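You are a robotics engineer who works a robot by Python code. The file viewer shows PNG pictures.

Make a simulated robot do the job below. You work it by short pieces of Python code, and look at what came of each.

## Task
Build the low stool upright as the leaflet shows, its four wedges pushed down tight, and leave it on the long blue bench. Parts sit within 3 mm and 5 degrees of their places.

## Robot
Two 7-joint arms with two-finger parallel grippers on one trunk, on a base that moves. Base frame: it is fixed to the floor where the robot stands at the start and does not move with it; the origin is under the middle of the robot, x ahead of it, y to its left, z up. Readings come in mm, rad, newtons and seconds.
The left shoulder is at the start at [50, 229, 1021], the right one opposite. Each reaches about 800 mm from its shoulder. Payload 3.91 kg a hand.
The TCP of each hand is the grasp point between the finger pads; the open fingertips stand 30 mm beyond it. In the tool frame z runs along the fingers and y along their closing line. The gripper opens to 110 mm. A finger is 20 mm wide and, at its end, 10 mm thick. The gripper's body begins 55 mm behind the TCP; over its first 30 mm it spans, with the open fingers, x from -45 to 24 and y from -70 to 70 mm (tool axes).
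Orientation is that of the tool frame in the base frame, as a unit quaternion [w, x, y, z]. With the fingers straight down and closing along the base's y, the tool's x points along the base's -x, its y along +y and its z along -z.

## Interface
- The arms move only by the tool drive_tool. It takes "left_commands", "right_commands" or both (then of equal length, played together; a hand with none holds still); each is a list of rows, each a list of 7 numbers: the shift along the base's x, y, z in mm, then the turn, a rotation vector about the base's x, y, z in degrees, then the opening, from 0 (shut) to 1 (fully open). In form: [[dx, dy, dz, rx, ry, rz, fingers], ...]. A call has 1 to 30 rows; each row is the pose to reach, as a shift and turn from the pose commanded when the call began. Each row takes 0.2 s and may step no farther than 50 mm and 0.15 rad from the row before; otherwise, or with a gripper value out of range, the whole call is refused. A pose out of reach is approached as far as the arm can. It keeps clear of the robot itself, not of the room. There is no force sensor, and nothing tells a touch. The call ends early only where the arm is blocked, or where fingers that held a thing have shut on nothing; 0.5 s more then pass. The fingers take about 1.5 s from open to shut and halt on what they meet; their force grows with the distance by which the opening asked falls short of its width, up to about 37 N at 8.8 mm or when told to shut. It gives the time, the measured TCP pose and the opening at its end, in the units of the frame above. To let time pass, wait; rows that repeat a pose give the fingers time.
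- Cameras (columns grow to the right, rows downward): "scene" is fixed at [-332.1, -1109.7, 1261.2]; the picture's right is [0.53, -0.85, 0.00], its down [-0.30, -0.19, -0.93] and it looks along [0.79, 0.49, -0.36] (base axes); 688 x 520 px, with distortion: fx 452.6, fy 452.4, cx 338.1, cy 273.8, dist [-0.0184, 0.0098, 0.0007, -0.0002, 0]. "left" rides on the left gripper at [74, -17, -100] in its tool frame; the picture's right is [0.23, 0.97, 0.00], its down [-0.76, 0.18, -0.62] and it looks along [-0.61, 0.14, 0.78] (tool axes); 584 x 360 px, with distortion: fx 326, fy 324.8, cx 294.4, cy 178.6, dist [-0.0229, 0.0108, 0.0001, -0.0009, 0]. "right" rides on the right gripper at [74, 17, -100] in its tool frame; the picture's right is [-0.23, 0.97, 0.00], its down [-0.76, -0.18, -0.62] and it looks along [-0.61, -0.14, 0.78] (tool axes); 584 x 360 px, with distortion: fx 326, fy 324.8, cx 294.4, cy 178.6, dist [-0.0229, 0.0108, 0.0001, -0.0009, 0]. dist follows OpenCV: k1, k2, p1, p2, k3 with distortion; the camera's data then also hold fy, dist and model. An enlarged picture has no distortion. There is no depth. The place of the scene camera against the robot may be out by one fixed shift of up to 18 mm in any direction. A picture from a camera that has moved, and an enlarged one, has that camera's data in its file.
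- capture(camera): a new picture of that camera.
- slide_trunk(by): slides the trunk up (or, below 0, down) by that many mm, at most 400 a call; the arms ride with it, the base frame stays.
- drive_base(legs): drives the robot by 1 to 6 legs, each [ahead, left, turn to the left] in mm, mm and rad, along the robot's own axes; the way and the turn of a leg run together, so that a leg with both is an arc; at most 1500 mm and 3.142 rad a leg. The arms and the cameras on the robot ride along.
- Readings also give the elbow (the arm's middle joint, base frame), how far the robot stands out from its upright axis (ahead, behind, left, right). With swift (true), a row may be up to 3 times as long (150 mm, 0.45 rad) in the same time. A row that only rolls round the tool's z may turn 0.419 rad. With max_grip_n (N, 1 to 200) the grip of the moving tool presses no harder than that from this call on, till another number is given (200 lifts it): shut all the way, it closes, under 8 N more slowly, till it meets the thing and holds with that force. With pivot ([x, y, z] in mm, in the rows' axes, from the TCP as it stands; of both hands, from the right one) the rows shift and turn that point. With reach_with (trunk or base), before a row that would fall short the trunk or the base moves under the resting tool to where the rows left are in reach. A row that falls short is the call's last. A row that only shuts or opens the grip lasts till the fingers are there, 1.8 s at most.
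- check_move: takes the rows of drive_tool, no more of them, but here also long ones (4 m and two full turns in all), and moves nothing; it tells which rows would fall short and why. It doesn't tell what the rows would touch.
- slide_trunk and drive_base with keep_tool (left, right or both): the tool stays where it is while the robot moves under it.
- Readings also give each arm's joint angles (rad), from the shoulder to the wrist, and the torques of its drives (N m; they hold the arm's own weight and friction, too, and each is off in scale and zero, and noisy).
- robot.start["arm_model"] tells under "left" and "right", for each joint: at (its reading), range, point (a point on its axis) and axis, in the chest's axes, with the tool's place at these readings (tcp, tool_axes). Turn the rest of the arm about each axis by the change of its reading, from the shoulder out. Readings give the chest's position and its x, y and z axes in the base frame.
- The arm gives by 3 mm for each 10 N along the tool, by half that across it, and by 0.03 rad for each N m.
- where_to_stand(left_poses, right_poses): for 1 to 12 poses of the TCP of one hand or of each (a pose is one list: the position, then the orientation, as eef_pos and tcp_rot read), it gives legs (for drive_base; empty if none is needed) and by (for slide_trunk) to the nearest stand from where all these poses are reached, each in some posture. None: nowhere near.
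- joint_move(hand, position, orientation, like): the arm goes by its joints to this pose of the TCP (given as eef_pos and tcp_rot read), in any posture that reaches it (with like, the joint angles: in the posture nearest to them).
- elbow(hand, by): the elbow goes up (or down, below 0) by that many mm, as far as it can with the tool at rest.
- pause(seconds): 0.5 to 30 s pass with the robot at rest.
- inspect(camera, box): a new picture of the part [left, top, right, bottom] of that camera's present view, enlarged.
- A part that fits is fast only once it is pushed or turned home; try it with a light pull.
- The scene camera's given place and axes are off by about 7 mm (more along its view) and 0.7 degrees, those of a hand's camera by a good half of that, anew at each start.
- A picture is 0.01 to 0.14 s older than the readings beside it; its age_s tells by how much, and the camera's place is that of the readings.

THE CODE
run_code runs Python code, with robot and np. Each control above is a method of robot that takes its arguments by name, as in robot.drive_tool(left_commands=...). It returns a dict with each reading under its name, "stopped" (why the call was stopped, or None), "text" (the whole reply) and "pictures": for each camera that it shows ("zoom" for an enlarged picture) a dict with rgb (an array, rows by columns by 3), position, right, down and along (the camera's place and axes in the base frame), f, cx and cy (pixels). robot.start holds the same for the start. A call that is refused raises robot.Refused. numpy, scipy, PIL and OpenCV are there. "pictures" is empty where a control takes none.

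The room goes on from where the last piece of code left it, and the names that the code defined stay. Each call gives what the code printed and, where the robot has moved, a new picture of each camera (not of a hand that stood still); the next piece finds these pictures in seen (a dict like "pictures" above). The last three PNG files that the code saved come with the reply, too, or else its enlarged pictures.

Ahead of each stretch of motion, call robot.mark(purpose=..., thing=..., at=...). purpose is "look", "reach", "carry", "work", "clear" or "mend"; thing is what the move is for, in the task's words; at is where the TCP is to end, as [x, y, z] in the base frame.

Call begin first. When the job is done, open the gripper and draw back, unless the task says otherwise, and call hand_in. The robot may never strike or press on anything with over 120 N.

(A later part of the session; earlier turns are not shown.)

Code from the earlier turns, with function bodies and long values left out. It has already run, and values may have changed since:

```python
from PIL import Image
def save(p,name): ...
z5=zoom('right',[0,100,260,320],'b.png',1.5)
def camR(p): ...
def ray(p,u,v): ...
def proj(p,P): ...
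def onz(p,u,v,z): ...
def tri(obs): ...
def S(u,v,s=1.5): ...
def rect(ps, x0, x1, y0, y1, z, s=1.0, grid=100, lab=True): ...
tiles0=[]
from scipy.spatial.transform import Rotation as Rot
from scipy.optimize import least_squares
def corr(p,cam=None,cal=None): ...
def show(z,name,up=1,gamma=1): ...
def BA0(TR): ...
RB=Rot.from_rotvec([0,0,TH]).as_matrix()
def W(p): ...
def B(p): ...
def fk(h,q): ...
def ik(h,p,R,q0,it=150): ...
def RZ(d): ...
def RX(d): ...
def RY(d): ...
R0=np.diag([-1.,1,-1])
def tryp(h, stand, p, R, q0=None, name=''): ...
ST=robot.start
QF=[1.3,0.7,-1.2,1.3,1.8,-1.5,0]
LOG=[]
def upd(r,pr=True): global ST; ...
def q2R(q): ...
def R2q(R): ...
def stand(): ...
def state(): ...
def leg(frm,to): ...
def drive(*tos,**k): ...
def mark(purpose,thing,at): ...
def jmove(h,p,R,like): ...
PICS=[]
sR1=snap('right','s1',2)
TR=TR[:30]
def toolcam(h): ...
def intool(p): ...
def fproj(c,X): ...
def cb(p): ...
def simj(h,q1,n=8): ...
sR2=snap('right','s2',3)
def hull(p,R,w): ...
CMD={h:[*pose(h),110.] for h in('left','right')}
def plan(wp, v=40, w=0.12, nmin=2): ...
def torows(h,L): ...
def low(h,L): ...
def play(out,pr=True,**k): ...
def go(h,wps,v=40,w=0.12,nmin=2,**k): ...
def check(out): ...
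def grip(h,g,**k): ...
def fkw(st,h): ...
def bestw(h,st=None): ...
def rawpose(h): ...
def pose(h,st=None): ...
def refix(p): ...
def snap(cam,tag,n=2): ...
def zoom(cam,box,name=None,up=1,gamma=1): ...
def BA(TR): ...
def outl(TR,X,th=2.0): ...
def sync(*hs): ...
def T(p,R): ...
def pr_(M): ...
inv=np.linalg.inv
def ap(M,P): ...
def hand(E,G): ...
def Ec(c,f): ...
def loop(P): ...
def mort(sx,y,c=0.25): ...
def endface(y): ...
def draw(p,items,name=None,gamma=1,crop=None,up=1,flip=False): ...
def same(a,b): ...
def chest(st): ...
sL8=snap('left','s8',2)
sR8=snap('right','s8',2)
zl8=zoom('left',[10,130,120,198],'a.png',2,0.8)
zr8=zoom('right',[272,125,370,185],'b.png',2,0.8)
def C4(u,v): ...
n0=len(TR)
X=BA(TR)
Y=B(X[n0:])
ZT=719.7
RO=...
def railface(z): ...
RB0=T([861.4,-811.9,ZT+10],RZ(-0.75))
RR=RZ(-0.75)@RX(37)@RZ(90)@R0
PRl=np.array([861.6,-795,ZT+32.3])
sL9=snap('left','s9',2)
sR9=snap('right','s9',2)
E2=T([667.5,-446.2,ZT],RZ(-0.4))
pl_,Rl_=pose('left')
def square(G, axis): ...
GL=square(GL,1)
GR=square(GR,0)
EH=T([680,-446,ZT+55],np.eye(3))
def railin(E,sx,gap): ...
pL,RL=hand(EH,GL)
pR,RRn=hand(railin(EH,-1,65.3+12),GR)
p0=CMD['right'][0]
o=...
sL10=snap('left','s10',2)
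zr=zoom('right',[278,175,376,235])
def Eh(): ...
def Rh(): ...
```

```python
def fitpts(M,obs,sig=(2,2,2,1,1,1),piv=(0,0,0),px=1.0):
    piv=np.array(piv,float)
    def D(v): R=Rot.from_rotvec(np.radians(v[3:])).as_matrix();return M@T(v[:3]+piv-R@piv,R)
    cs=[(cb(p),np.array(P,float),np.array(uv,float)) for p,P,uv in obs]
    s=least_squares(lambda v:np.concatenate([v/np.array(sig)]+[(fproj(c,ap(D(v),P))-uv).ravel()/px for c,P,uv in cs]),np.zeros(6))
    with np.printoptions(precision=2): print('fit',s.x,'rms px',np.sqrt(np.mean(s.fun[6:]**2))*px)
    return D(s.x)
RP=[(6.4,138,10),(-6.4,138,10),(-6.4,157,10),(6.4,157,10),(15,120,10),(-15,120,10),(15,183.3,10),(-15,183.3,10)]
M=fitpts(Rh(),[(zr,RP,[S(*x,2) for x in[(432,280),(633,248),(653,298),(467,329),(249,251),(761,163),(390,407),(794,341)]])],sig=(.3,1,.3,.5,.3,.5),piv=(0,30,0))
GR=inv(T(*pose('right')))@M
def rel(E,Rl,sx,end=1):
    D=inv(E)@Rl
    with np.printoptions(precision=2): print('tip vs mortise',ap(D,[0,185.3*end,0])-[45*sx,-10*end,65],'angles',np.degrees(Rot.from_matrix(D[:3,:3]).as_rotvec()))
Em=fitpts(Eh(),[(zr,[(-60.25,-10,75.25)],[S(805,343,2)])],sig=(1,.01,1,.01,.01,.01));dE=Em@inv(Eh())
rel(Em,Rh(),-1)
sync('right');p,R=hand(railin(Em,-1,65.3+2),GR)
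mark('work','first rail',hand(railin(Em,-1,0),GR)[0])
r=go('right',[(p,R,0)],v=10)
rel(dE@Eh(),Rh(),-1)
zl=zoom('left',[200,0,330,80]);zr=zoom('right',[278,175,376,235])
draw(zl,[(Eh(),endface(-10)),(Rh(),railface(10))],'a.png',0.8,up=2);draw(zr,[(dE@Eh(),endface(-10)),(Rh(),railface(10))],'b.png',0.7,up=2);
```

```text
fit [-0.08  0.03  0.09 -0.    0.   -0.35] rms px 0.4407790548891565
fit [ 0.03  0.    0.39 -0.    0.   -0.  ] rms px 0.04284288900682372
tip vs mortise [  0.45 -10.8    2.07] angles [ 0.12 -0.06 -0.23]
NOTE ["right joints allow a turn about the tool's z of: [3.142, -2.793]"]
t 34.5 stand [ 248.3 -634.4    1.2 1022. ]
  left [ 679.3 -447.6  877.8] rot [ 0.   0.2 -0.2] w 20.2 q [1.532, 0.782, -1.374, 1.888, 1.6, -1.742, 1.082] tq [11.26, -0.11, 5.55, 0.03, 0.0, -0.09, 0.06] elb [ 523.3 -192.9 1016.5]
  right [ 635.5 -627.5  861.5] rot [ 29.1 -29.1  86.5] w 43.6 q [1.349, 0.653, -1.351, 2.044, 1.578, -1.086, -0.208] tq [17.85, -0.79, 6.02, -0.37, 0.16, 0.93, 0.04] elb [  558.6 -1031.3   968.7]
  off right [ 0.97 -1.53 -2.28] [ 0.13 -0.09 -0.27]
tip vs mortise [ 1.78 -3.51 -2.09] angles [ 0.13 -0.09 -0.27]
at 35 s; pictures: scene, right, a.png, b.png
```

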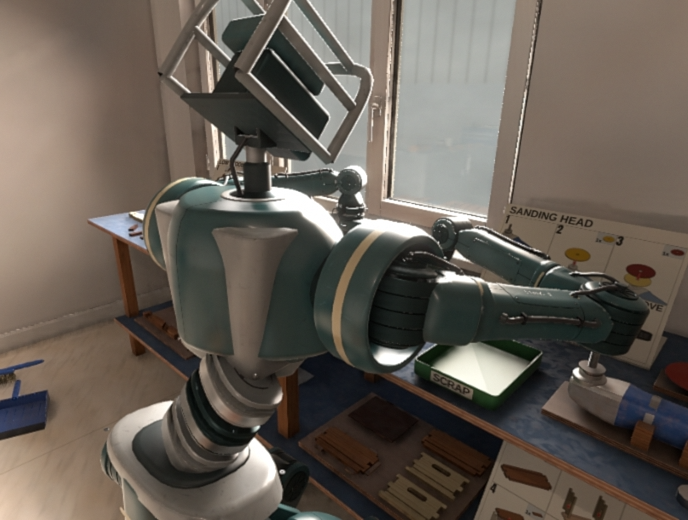

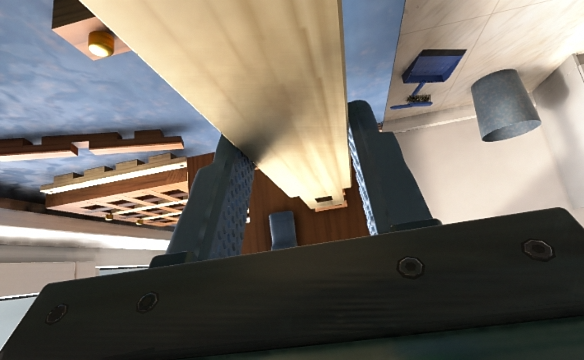

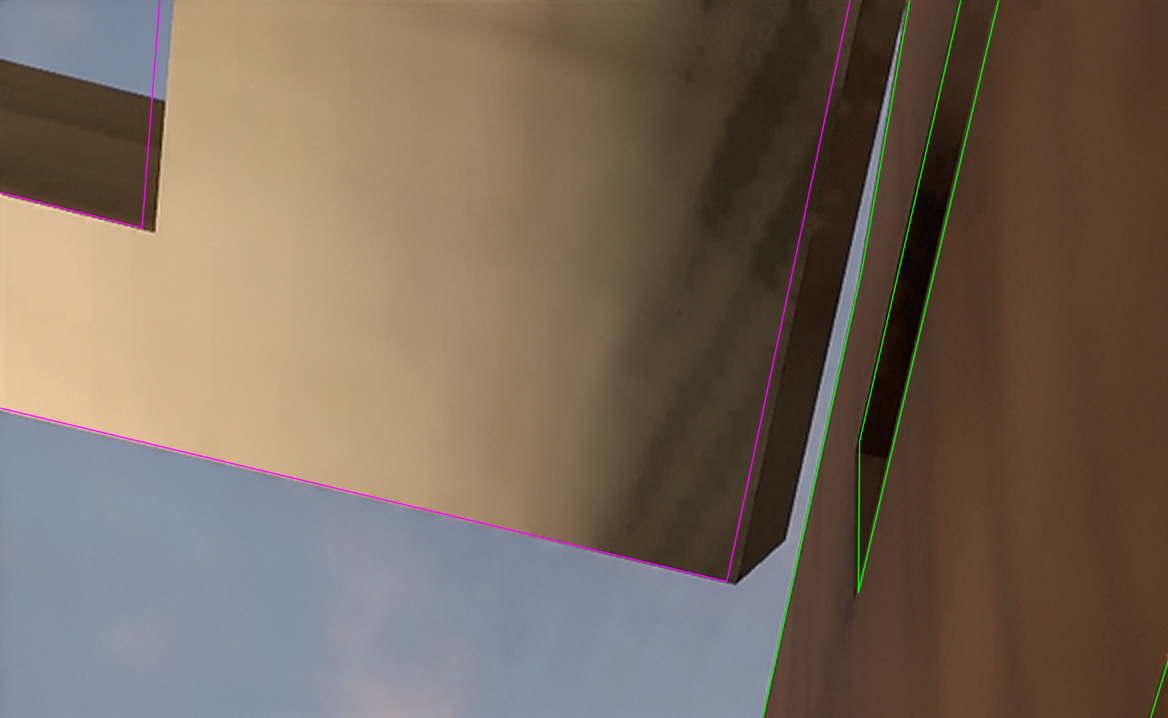

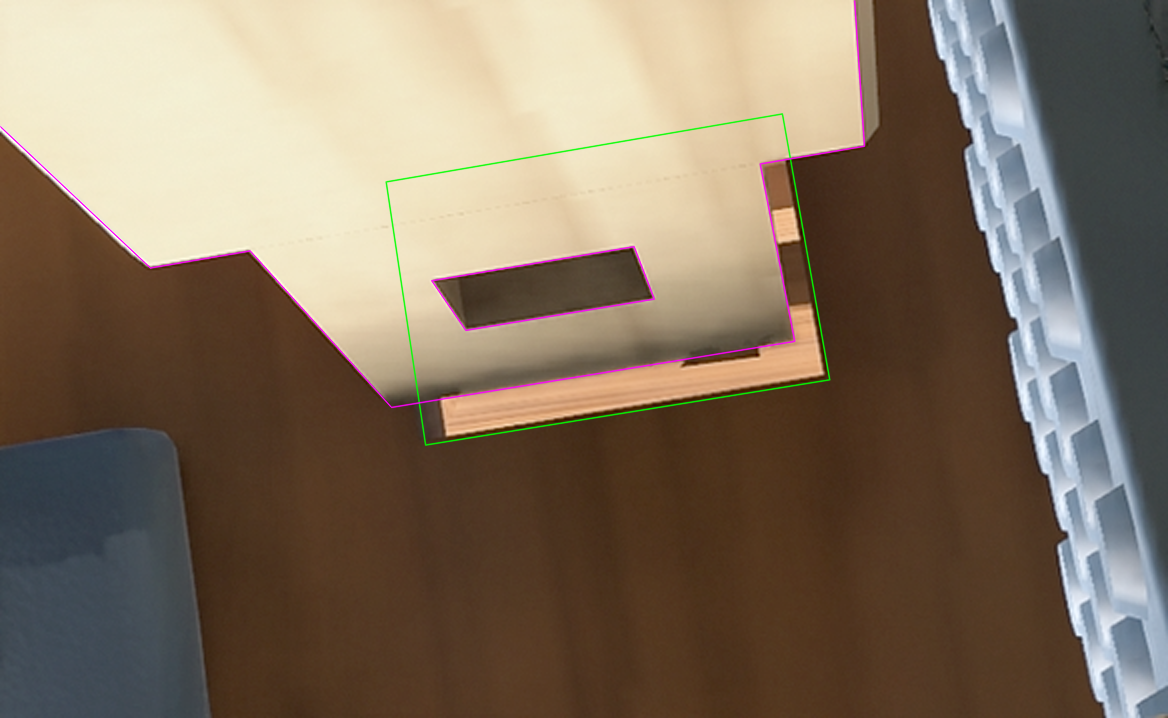

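```python
def nudge(h,d,rot=None,n=3,g=None,**k):
    R=CMD[h][1] if rot is None else Rot.from_rotvec(np.radians(rot)).as_matrix()@CMD[h][1]
    return go(h,[(CMD[h][0]+np.array(d,float),R,g)],nmin=n,**k)
dE=T([0.3,-0.3,0.2],np.eye(3))
r=nudge('right',[-1.5,2.5,1.9])
rel(dE@Eh(),Rh(),-1)
zl=zoom('left',[200,0,330,80]);zr=zoom('right',[278,175,376,235])
draw(zl,[(Eh(),endface(-10)),(Rh(),railface(10))],'a.png',0.8,up=1.5);draw(zr,[(dE@Eh(),endface(-10)),(Rh(),railface(10))],'b.png',0.7,up=1.5);
```

```text
NOTE ["right joints allow a turn about the tool's z of: [3.142, -2.793]"]
t 35.4 stand [ 248.3 -634.4    1.2 1022. ]
  left [ 679.4 -447.6  877.8] rot [ 0.   0.2 -0.2] w 20.2 q [1.532, 0.782, -1.374, 1.888, 1.6, -1.742, 1.082] tq [11.29, -0.83, 5.54, -0.23, 0.0, -0.08, 0.01] elb [ 523.3 -192.9 1016.5]
  right [ 635.1 -623.8  863.3] rot [ 29.2 -28.5  86.3] w 43.6 q [1.356, 0.637, -1.351, 2.035, 1.583, -1.096, -0.195] tq [17.92, -0.55, 5.65, -0.33, 0.04, 0.98, 0.08] elb [  566.2 -1026.7   969.3]
  off right [ 2.06 -0.37 -2.47] [-0.22  0.42 -0.35]
tip vs mortise [ 1.13  0.31 -1.22] angles [-0.22  0.42 -0.36]
at 35 s; pictures: scene, right, a.png, b.png
```

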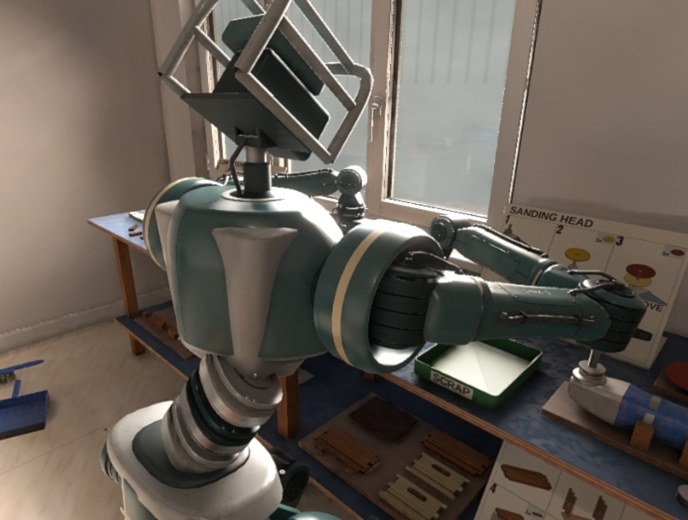

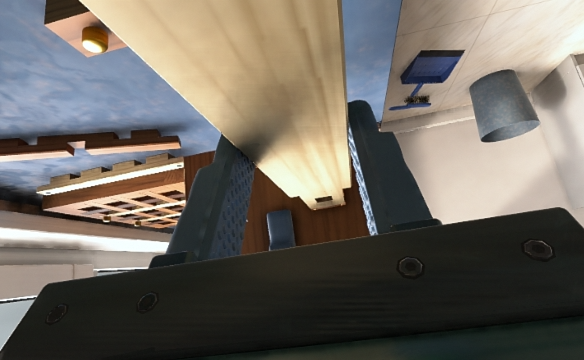

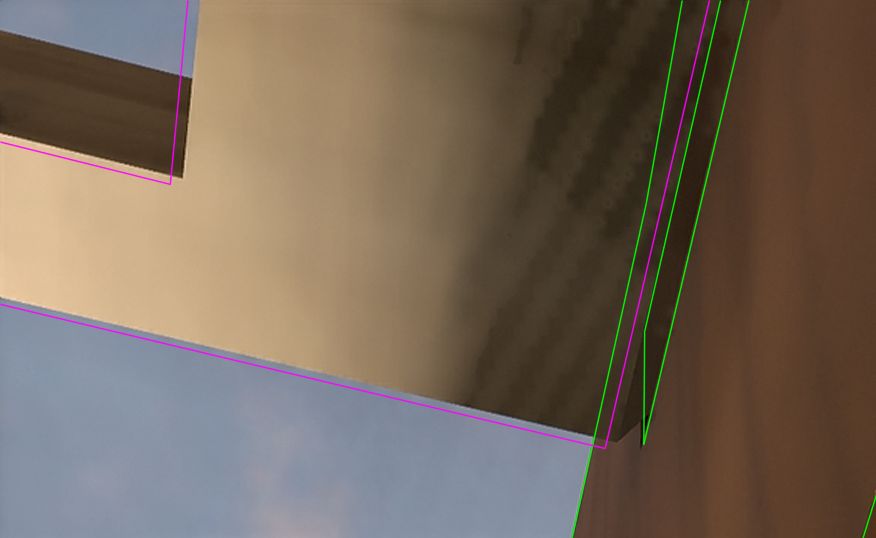

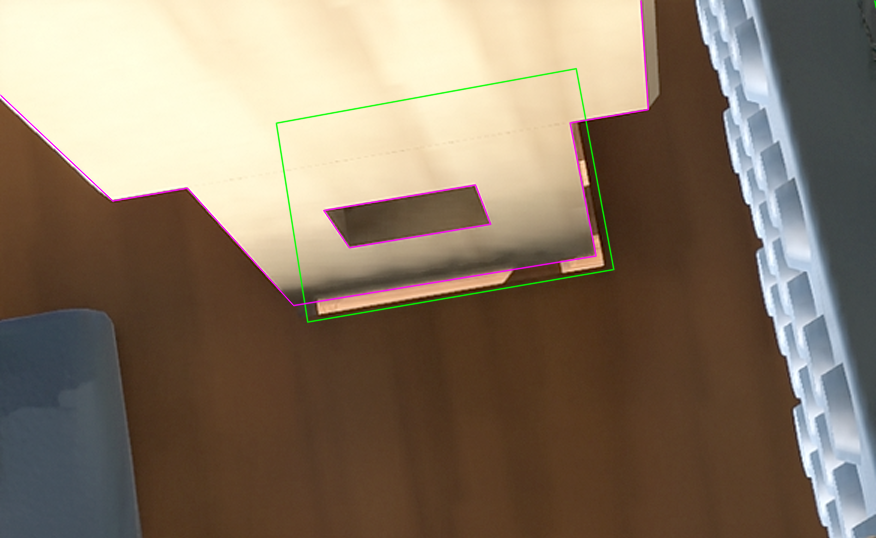

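```python
p0=CMD['right'][0];Rn=Rot.from_rotvec(np.radians([0.15,-0.2,0.2])).as_matrix()@CMD['right'][1]
r=go('right',[(p0+[0,3,0.4],Rn,0),(p0+[0.1,28,0.4],Rn,0)],v=6)
rel(dE@Eh(),Rh(),-1)
sl_=snap('left','i1',2);zr=zoom('right',[255,160,385,240])
draw(sl_,[(Eh(),endface(-10)),(Rh(),railface(10))],'a.png',0.8);draw(zr,[(dE@Eh(),endface(-10)),(Rh(),railface(10))],'b.png',0.7,up=1.5);
```

```text
NOTE ["right joints allow a turn about the tool's z of: [3.142, -2.793]"]
t 37.1 stand [ 248.3 -634.4    1.2 1022.3]
  left [ 679.1 -447.2  877.8] rot [-0.   0.1 -0.3] w 20.2 q [1.531, 0.784, -1.375, 1.89, 1.599, -1.74, 1.08] tq [11.07, 0.26, 6.23, -0.15, -0.22, 0.13, 0.01] elb [ 523.7 -193.8 1016.4]
  right [ 634.  -595.8  863.1] rot [ 28.8 -29.2  86.8] w 43.6 q [1.374, 0.55, -1.379, 2.002, 1.534, -1.079, -0.141] tq [17.08, -1.06, 5.65, 0.94, 0.25, 1.04, -0.05] elb [  575.7 -1002.2   972.3]
  off right [ 0.81 -0.36 -3.07] [-0.28 -0.21 -0.26]
tip vs mortise [-0.42 27.9  -1.19] angles [-0.11 -0.4   0.04]
at 37 s; pictures: scene, right, a.png, b.png
```

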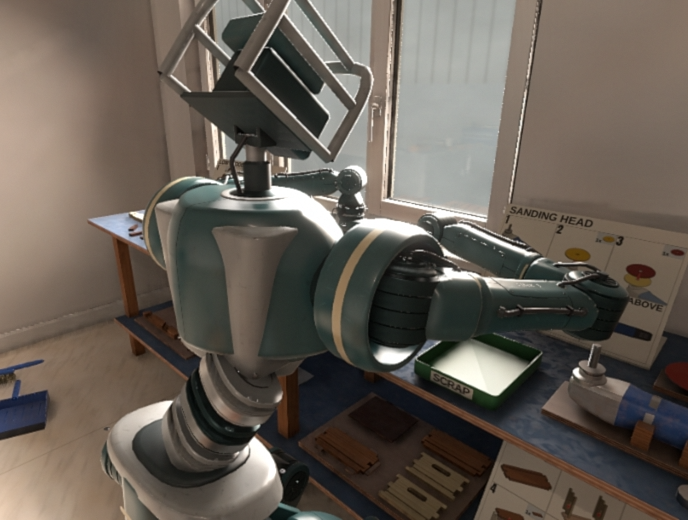

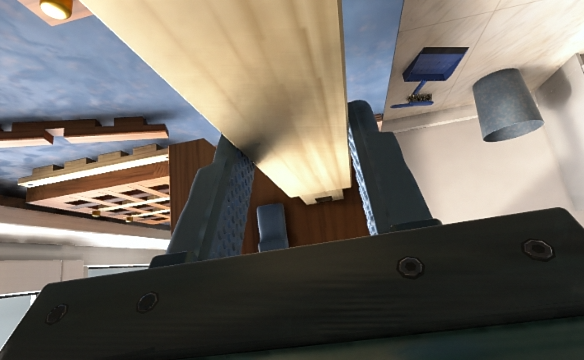

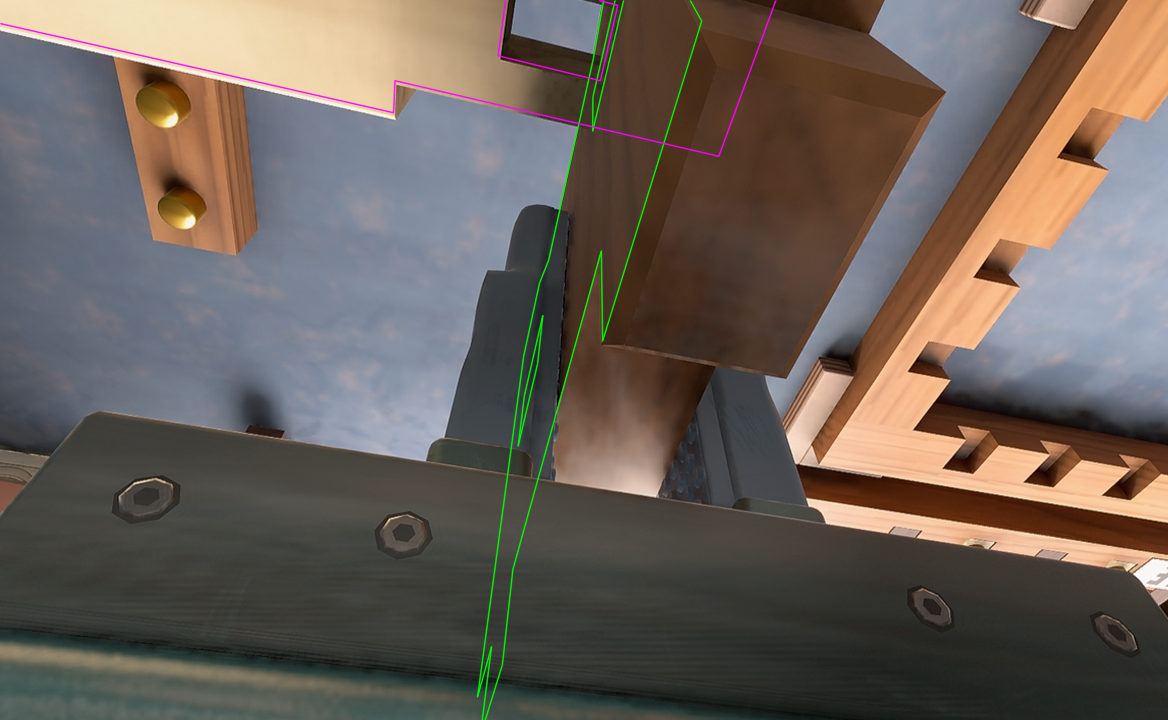

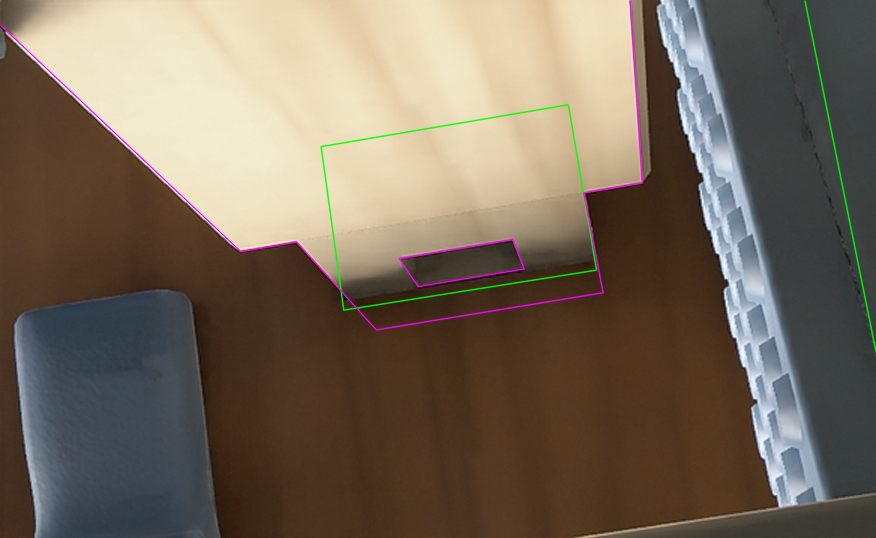

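```python
p0=CMD['right'][0]
r=go('right',[(p0+[0.3,41.5,0.6],None,0)],v=8)
rel(dE@Eh(),Rh(),-1);print(rawpose('left')[0],rawpose('right')[0])
sl_=snap('left','i2',2);zr=zoom('right',[255,150,385,230])
draw(sl_,[(Rh(),railface(10))],'a.png',0.8);draw(zr,[(Rh(),railface(10))],'b.png',0.7,up=1.5);
```

```text
NOTE ["right joints allow a turn about the tool's z of: [3.142, -2.793]"]
t 38.8 stand [ 248.3 -634.4    1.2 1022.3]
  left [ 679.3 -445.8  877.7] rot [ 0.4  0.2 -0.3] w 20.2 q [1.532, 0.784, -1.377, 1.888, 1.597, -1.745, 1.077] tq [11.15, -2.65, 6.48, 0.35, 0.39, 0.71, 0.19] elb [ 521.7 -195.9 1015.9]
  right [ 634.7 -557.1  864.1] rot [ 28.4 -28.8  86.6] w 43.6 q [1.389, 0.419, -1.393, 1.923, 1.492, -1.087, -0.077] tq [18.63, -3.31, 6.37, 0.68, 0.13, 2.14, -0.05] elb [ 592.4 -965.7  974.8]
  off right [ 1.3  -3.09 -2.59] [-0.7  -0.09 -0.47]
tip vs mortise [ 0.54 64.75 -1.58] angles [-0.91 -0.36 -0.12]
[ 678.9 -445.7  877.6] [ 634.  -557.3  864.4]
at 39 s; pictures: scene, right, a.png, b.png
```

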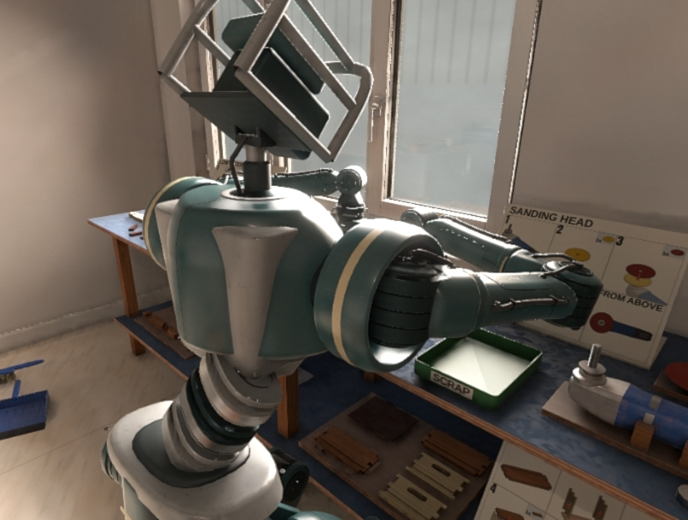

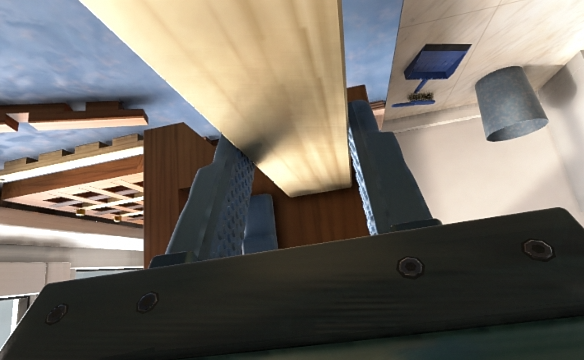

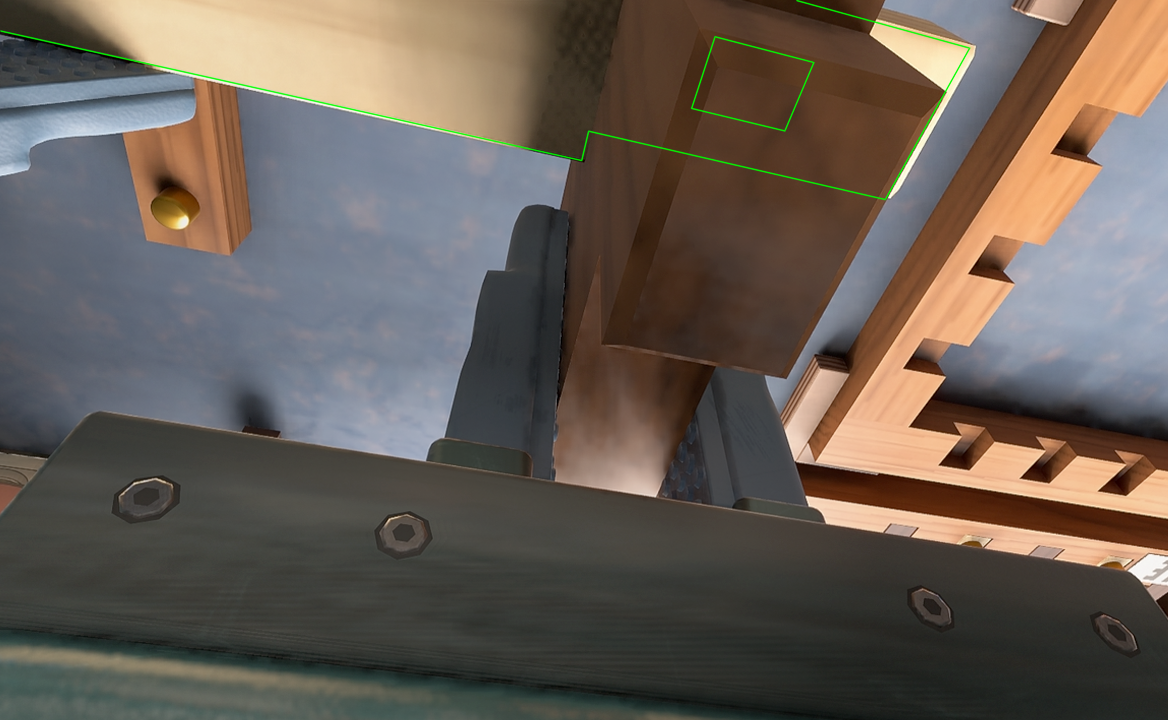

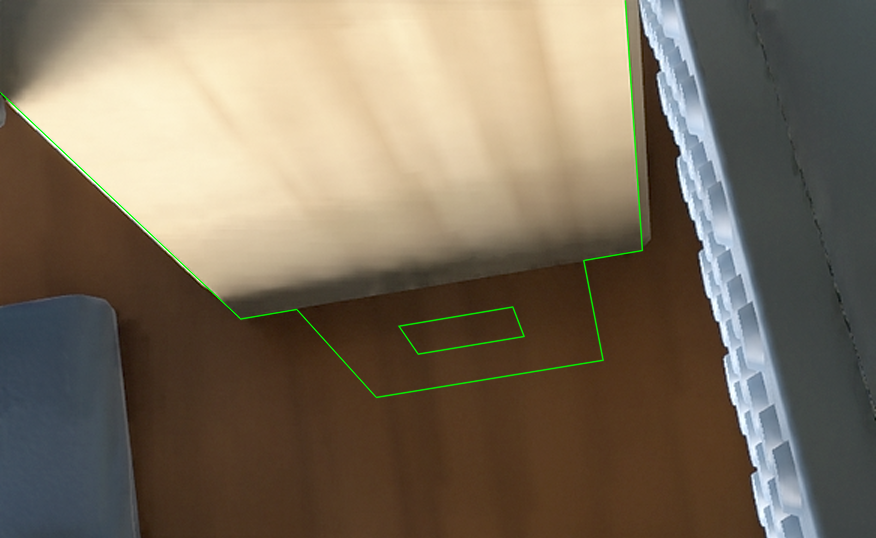

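```python
def force(h,st=None,ref=None):
    st=st or ST
    P,Q,pts,ax=fk(h,st[h+'_joint angles']);J=np.r_[np.cross(ax,P-pts).T/1000,ax.T]
    dt=np.array(st[h+'_joint torques'])-np.array(ref[h+'_joint torques']);w=1/np.array([.7,.7,.4,.5,.15,.15,.08])
    A=np.r_[J.T*w[:,None],np.diag([0,0,0,2,2,2.])];F=np.linalg.lstsq(A,np.r_[dt*w,np.zeros(6)],rcond=None)[0]
    return RZ(stand()[2])@F[:3]
ref=LOG[-3]
r=nudge('right',[0,6,0]);rel(dE@Eh(),Rh(),-1);print(force('left',ref=ref),force('right',ref=ref))
r=nudge('right',[0,-13,0]);rel(dE@Eh(),Rh(),-1);print(force('left',ref=ref),force('right',ref=ref))
zl=zoom('left',[230,10,360,100],'a.png',1.5,0.7)
```

```text
NOTE ["right joints allow a turn about the tool's z of: [3.142, -2.793]"]
t 39.8 stand [ 248.3 -634.4    1.2 1022.3]
  left [ 679.6 -442.6  876.5] rot [ 1.   0.2 -0.4] w 20.2 q [1.532, 0.787, -1.381, 1.888, 1.59, -1.751, 1.072] tq [11.73, -7.19, 7.38, 1.35, 1.75, 1.73, 0.26] elb [ 519.9 -194.7 1014.7]
  right [ 635.2 -553.3  863.3] rot [ 28.7 -28.6  86.5] w 43.6 q [1.386, 0.407, -1.393, 1.911, 1.492, -1.086, -0.077] tq [17.5, -5.87, 6.92, 0.0, 0.05, 3.31, -0.07] elb [ 598.5 -962.4  971.8]
  off right [ 1.77 -5.33 -3.41] [-0.6   0.19 -0.47]
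tip vs mortise [ 0.54 64.93 -1.58] angles [-1.46 -0.06 -0.07]
[ -1.  -15.    3.6] [ 1.5 15.7 -1. ]
NOTE ["right joints allow a turn about the tool's z of: [3.142, -2.793]"]
t 40.6 stand [ 248.3 -634.4    1.2 1022.3]
  left [ 679.3 -447.8  877.9] rot [-0.1  0.2 -0. ] w 20.2 q [1.531, 0.782, -1.375, 1.888, 1.6, -1.74, 1.084] tq [10.97, 0.25, 5.9, -0.57, -0.15, -0.08, -0.07] elb [ 524.4 -194.3 1015.6]
  right [ 635.  -561.3  863. ] rot [ 29.1 -28.9  86.8] w 43.6 q [1.377, 0.436, -1.386, 1.929, 1.501, -1.082, -0.098] tq [17.55, -0.97, 5.87, 0.75, 0.09, 0.97, 0.03] elb [ 591.4 -968.8  971. ]
  off right [ 1.54 -0.36 -3.78] [-0.17  0.15 -0.13]
tip vs mortise [ 0.02 63.24 -1.06] angles [ 0.04 -0.11 -0.04]
[0.6 2.2 0.1] [-2.5 -0.5  0.6]
at 41 s; pictures: scene, right, a.png
```

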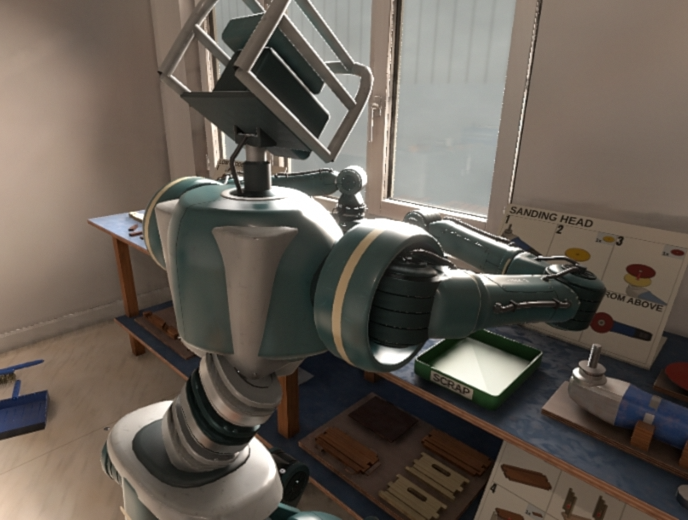

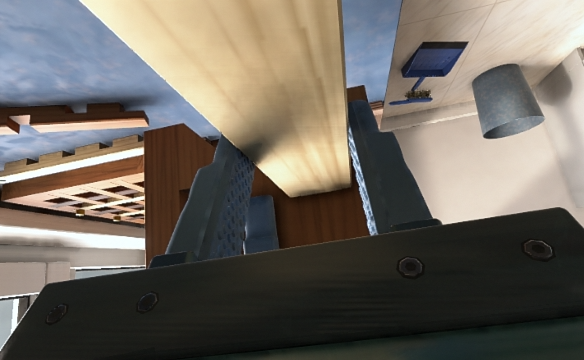

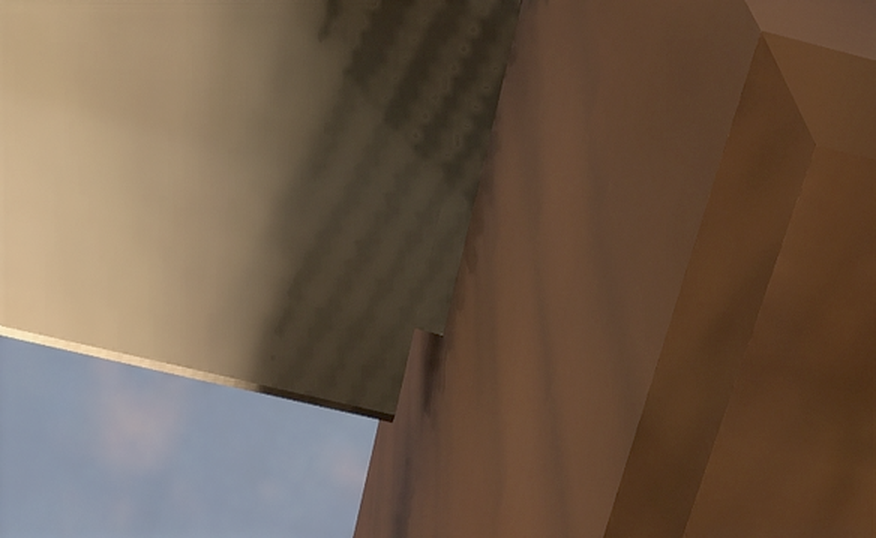

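```python
r=nudge('right',[0,2.6,0],n=2,pr=False);rel(dE@Eh(),Rh(),-1)
zf=zoom('right',[370,20,584,160]);zs_=zoom('scene',[0,340,120,450])
Image.fromarray(np.hstack([rect([cb(zf)],-700,600,400,1500,0,0.6),rect([cb(zs_)],-700,600,400,1500,0,0.6)])).save('a.png')
print(ST['stands out'])
for st in [(250,560,0,1020),(250,600,0,1020),(250,560,10,1020)]:
    print(st)
    tryp('right',st,[720,786,752],RR,QF,name='railA')
    tryp('left',st,[600,990,930],R0,QF,name='hold')
    tryp('right',st,[722,186,753],RZ(-12.7)@RY(25)@R0,QF,name='tenon')
    tryp('left',st,[680,440,822],R0,QF,name='face')
```

```text
NOTE ["right joints allow a turn about the tool's z of: [3.142, -2.793]"]
  off right [ 2.09 -0.75 -2.8 ] [-0.23  0.11 -0.05]
tip vs mortise [ 0.09 64.53 -0.  ] angles [-0.05 -0.1   0.03]
[480.0, 295.0, 498.0, 399.0]
(250, 560, 0, 1020)
railA right err 0 0.0 q [1.22, -0.17, -1.44, 1.02, 1.46, -0.96, -0.48] margin 0.23 elbow [584.7 402.8 918.5] wrist [718.5 671.6 903.7]
hold left err 0 0.0 q [1.76, 1.52, -1.43, 1.95, 1.71, -1.87, 0.45] margin 0.14 elbow [ 334.3 1097.6 1029.3] wrist [ 600.  990. 1120.]
tenon right err 0 0.0 q [1.51, 0.86, -1.8, 1.14, 1.85, -1.69, 0.48] margin 0.32 elbow [ 515.9  108.4 1002.3] wrist [800.3 168.4 925.2]
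face left err 0 0.0 q [1.63, -0.13, -1.68, 1.26, 1.67, -1.48, 1.38] margin 0.27 elbow [ 604.4  729.9 1037. ] wrist [ 680.  440. 1012.]
(250, 600, 0, 1020)
railA right err 0 0.0 q [1.18, -0.03, -1.4, 1.19, 1.41, -0.99, -0.45] margin 0.37 elbow [587.5 401.  906.4] wrist [718.5 671.6 903.7]
hold left err 0 0.0 q [1.93, 1.46, -1.61, 2.03, 1.75, -1.84, 0.59] margin 0.17 elbow [ 349.9 1135.1 1037.7] wrist [ 600.  990. 1120.]
tenon right err 0 0.0 q [1.51, 0.88, -1.8, 1.05, 1.84, -1.71, 0.37] margin 0.29 elbow [ 510.6  143.4 1001.8] wrist [800.3 168.4 925.2]
face left err 0 0.0 q [1.61, -0.27, -1.65, 1.08, 1.64, -1.51, 1.34] margin 0.13 elbow [ 593.4  727.4 1028.8] wrist [ 680.  440. 1012.]
(250, 560, 10, 1020)
railA right err 0 0.0 q [1.16, 0.08, -1.36, 1.27, 1.31, -0.98, -0.3] margin 0.49 elbow [622.6 386.7 901.1] wrist [718.5 671.6 903.7]
hold left err 0 0.0 q [2.02, 1.22, -1.79, 1.82, 1.77, -1.73, 0.43] margin 0.28 elbow [ 322.5 1094.2 1070. ] wrist [ 600.  990. 1120.]
tenon right err 0 0.0 q [1.47, 1.18, -1.73, 1.34, 1.82, -1.68, 0.54] margin 0.32 elbow [ 520.1   91.4 1002.5] wrist [800.3 168.4 925.2]
face left err 0 0.0 q [1.6, -0.37, -1.63, 1.04, 1.63, -1.52, 1.23] margin 0.03 elbow [ 559.8  715.2 1025.8] wrist [ 680.  440. 1012.]
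at 41 s; pictures: scene, a.png
```

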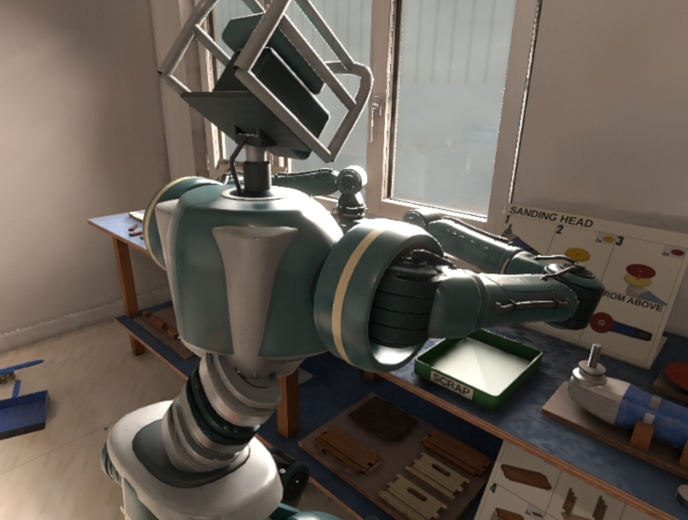

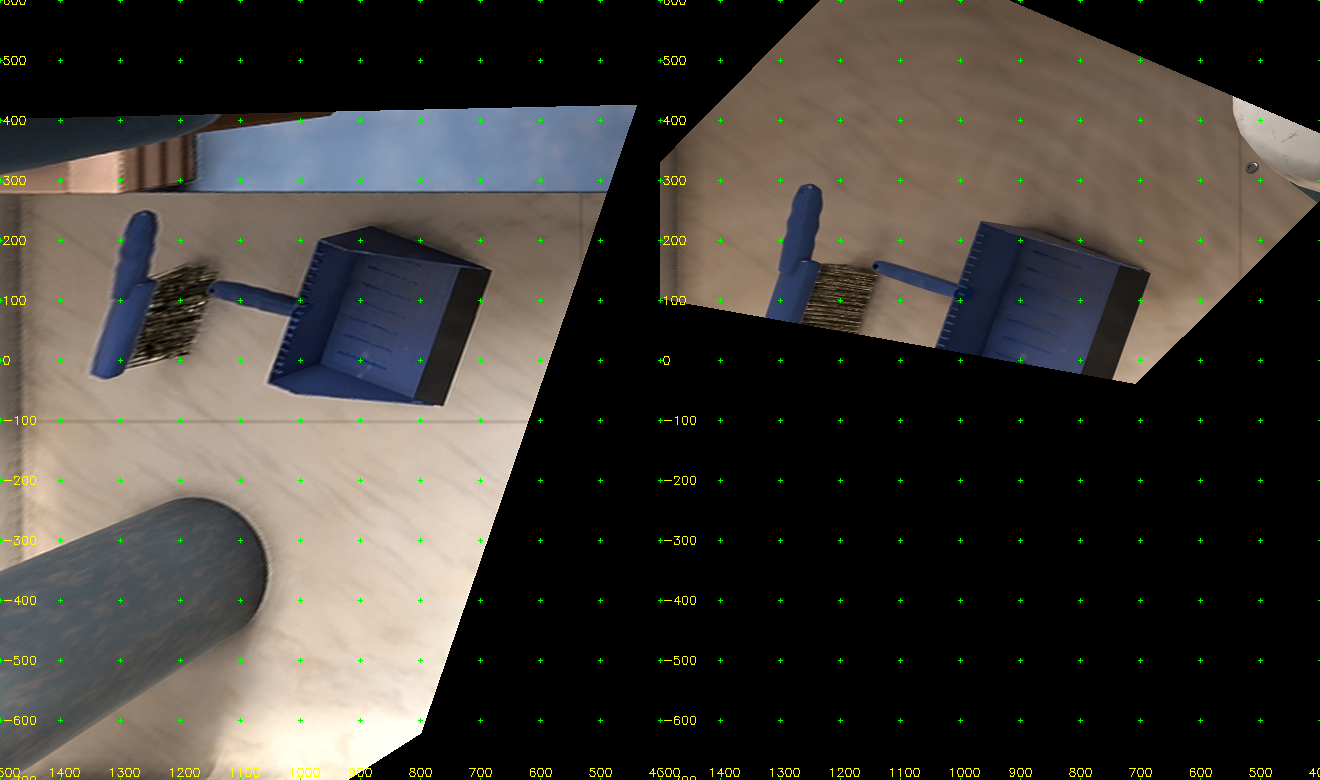

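```python
mark('carry','first end board with its rail',pose('left')[0]+[0,975,0])
def drive(*tos,**k):
    f=stand();L=[];C0=T(*chest(ST))
    for to in tos: L.append(leg(f,to));f=to
    r=upd(robot.drive_base(legs=L,**k));D=T([0,0,0],RB.T)@T(*chest(ST))@inv(C0)@T([0,0,0],RB);D[2,3]=0
    for h in('left','right'): CMD[h][:2]=pr_(D@T(*CMD[h][:2]))
    return r
r=drive((255,345,0))
print(ST['stands out'])
zs_=zoom('scene',[0,370,200,520],'a.png',1.5,0.7)
```

```text
t 50.2 stand [ 248.2  341.7    0.7 1022.3]
  left [680.9 526.8 877.3] rot [-0.1  0.2 -0.7] w 20.2 q [1.531, 0.782, -1.375, 1.888, 1.6, -1.74, 1.082] tq [11.19, -0.27, 5.57, 0.22, -0.09, 0.03, -0.03] elb [ 527.9  779.6 1015.2]
  right [636.  415.6 863.4] rot [ 28.9 -28.9  86.5] w 43.6 q [1.381, 0.428, -1.386, 1.922, 1.504, -1.086, -0.099] tq [18.57, -0.6, 6.29, 0.18, 0.05, 1.15, 0.03] elb [588.7   6.6 970. ]
[480.0, 295.0, 499.0, 398.0]
at 50 s; pictures: scene, right, left, a.png
```

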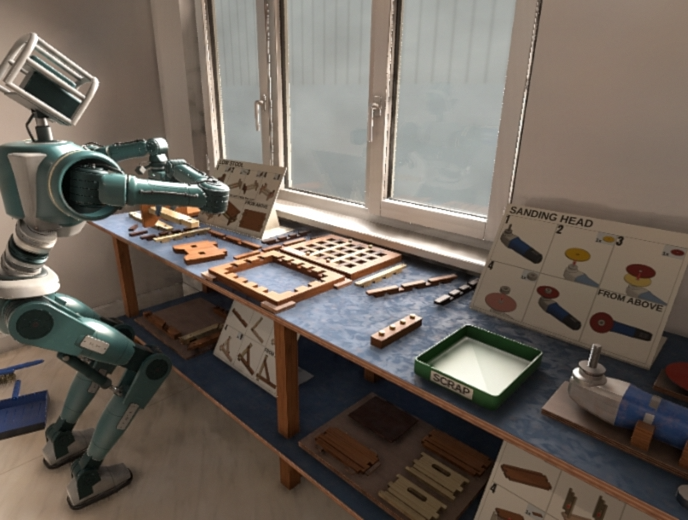

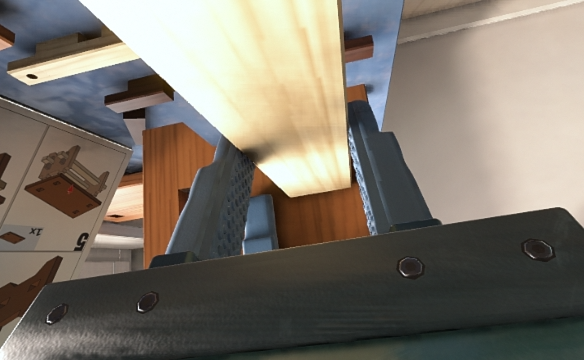

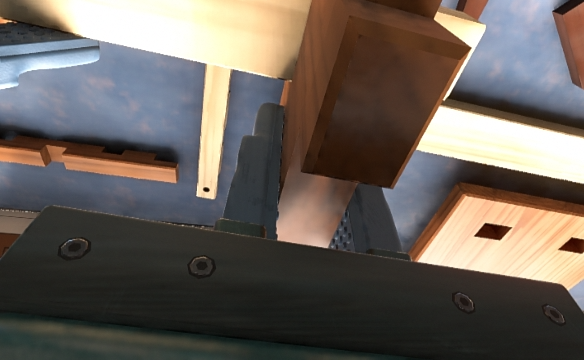

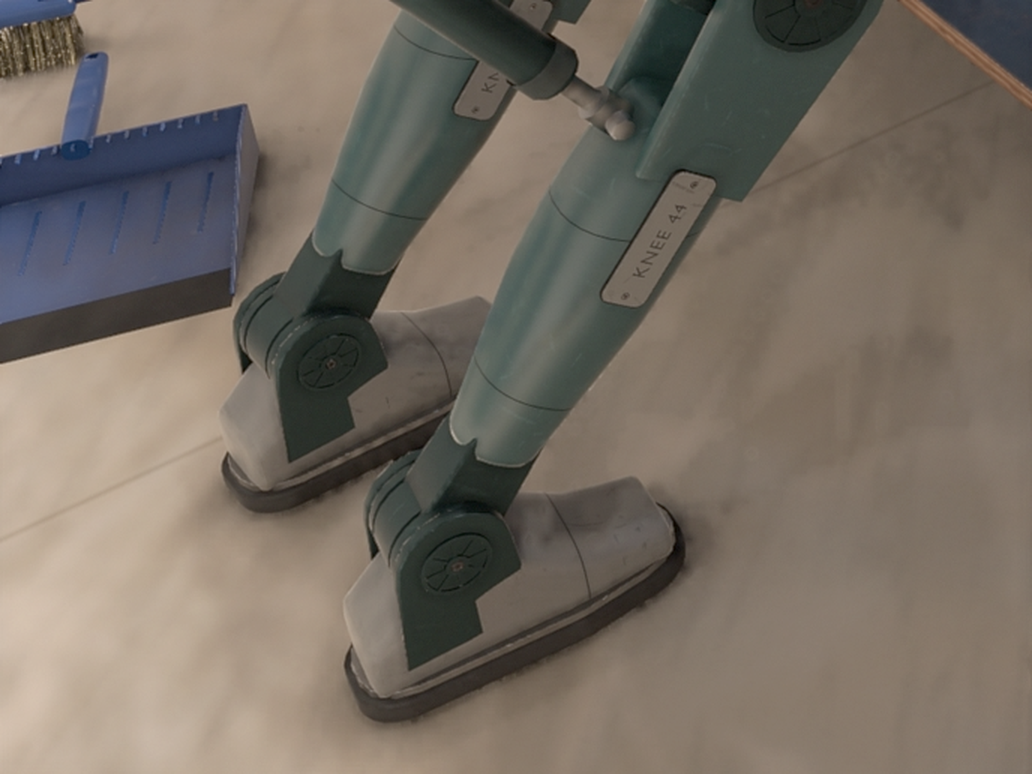

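```python
c=cb(zs_);st=stand()
for uv in [(260,513),(222,480),(385,722),(345,680),(686,560),(670,585),(231,306),(258,158)]:
    P=onz(c,*S(*uv),0);print(uv,P,P[:2]-st[:2])
zk=zoom('scene',[90,320,210,410],'b.png',1.2,0.7)
sL11=snap('left','s11',3)
tb=[cb(t) for t in tiles0]
Image.fromarray(np.vstack([rect(tb,560,900,440,1000,ZT+20,2,grid=50),rect([cb(sL11)],560,900,440,1000,ZT+20,2,grid=50)])).save('a.png')
c=cb({**seen['scene'],'cam':'scene'})
o_,d=ray(c,170,366);print([o_+d*(st[1]+y-o_[1])/d[1] for y in(-160,-130,-100)])
```

```text
(260, 513) [ 96.6 434.4   0. ] [-151.6   92.7]
(222, 480) [ 87.2 486.8   0. ] [-160.9  145.1]
(385, 722) [ 99.  190.2   0. ] [-149.2 -151.4]
(345, 680) [ 92.  242.1   0. ] [-156.2  -99.6]
(686, 560) [285.  185.3   0. ] [  36.8 -156.3]
(670, 585) [268.5 171.8   0. ] [  20.3 -169.9]
(231, 306) [144.9 682.6   0. ] [-103.3  340.9]
(258, 158) [215.3 871.8   0. ] [-32.8 530.2]
[array([469.3, 181.7, 376.5]), array([482. , 211.7, 357. ]), array([494.8, 241.7, 337.4])]
at 50 s; pictures: b.png, a.png
```

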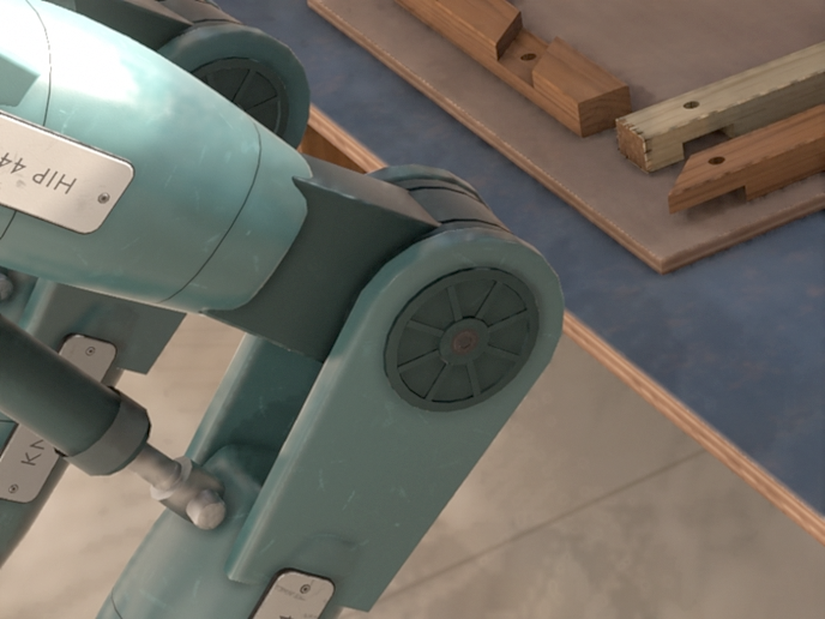

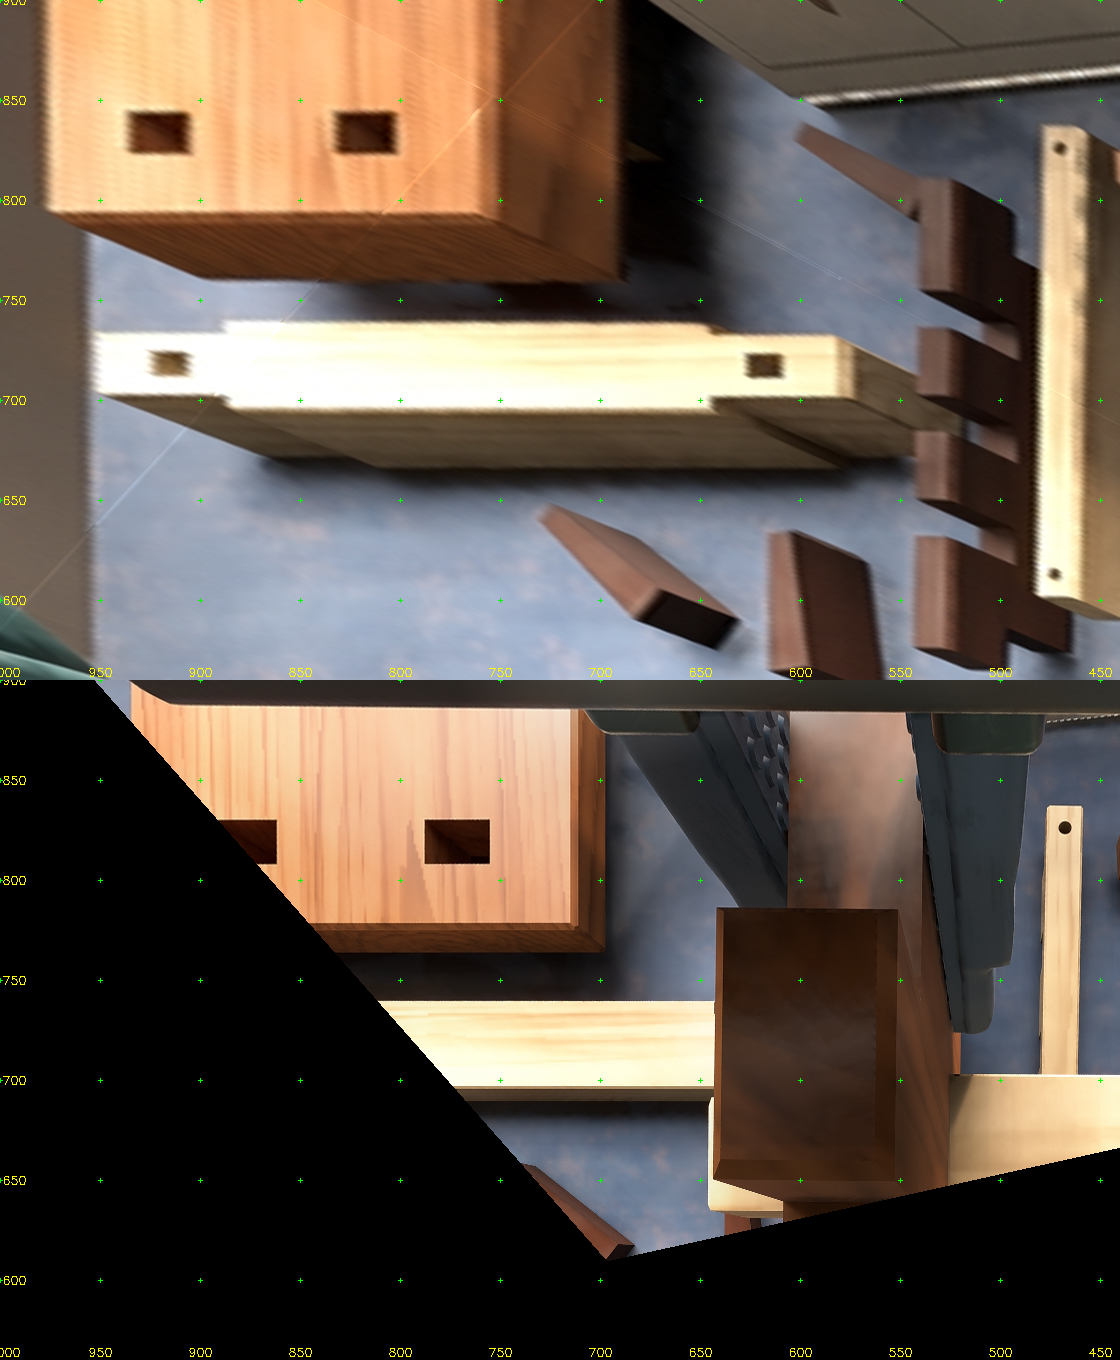

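```python
st=(280,465,12,1020)
RA0=T([718.3,767,ZT+10],RZ(-0.2));RR=RZ(-0.2)@RX(37)@RZ(90)@R0
GR0=inv(T([0,17.5,22.3],RX(37)@RZ(90)@R0))
PA,_=hand(RA0,GR0);print(PA)
tryp('right',st,PA,RR,QF,name='railA');tryp('left',st,[590,985,900],R0,QF,name='hold')
tryp('left',st,[660,830,880],R0,QF,name='ins');tryp('right',st,[705,719,866],RR,QF,name='ins')
tryp('right',st,[722,186,753],RZ(-12.7)@RY(25)@R0,QF,name='tenon');tryp('left',st,[675,430,822],R0,QF,name='face')
mark('reach','second rail',PA)
r=drive(st[:3])
```

```text
[718.4 784.5 752. ]
railA right err 0 0.0 q [1.23, -0.17, -1.45, 1.01, 1.34, -0.91, -0.25] margin 0.24 elbow [641.3 379.9 920.8] wrist [718.  670.1 903.7]
hold left err 0 0.0 q [1.85, 1.38, -1.68, 1.73, 1.65, -1.73, 0.15] margin 0.28 elbow [ 294.5 1009.  1040.3] wrist [ 590.  985. 1090.]
ins left err 0 0.0 q [1.84, 1.01, -1.75, 1.83, 1.72, -1.58, 0.6] margin 0.43 elbow [ 401.   982.6 1064. ] wrist [ 660.  830. 1070.]
ins right err 0 0.0 q [1.41, 0.09, -1.38, 1.46, 1.4, -1.08, -0.02] margin 0.49 elbow [678.5 308.2 974.5] wrist [ 704.6  604.6 1017.7]
tenon right err 0 0.0 q [1.41, 1.2, -1.67, 1.66, 1.83, -1.61, 0.86] margin 0.39 elbow [560.4   2.1 997.5] wrist [800.3 168.4 925.2]
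face left err 0 0.0 q [1.66, -0.09, -1.69, 1.48, 1.67, -1.45, 1.35] margin 0.31 elbow [ 590.4  716.5 1045.8] wrist [ 675.  430. 1012.]
t 52.0 stand [ 277.8  469.    12.3 1022.7]
  left [665.2 731.4 877.8] rot [-0.   0.2 10.8] w 20.2 q [1.531, 0.782, -1.375, 1.888, 1.6, -1.74, 1.082] tq [11.46, -0.81, 5.3, 0.05, -0.07, -0.11, 0.07] elb [ 463.3  950.3 1014.4]
  right [643.3 613.5 863.8] rot [ 32.6 -26.6  97.4] w 43.6 q [1.381, 0.428, -1.386, 1.922, 1.504, -1.086, -0.099] tq [18.0, -1.02, 6.28, 0.2, 0.07, 1.27, 0.05] elb [679.6 203.8 970.8]
at 52 s; pictures: scene, right, left
```

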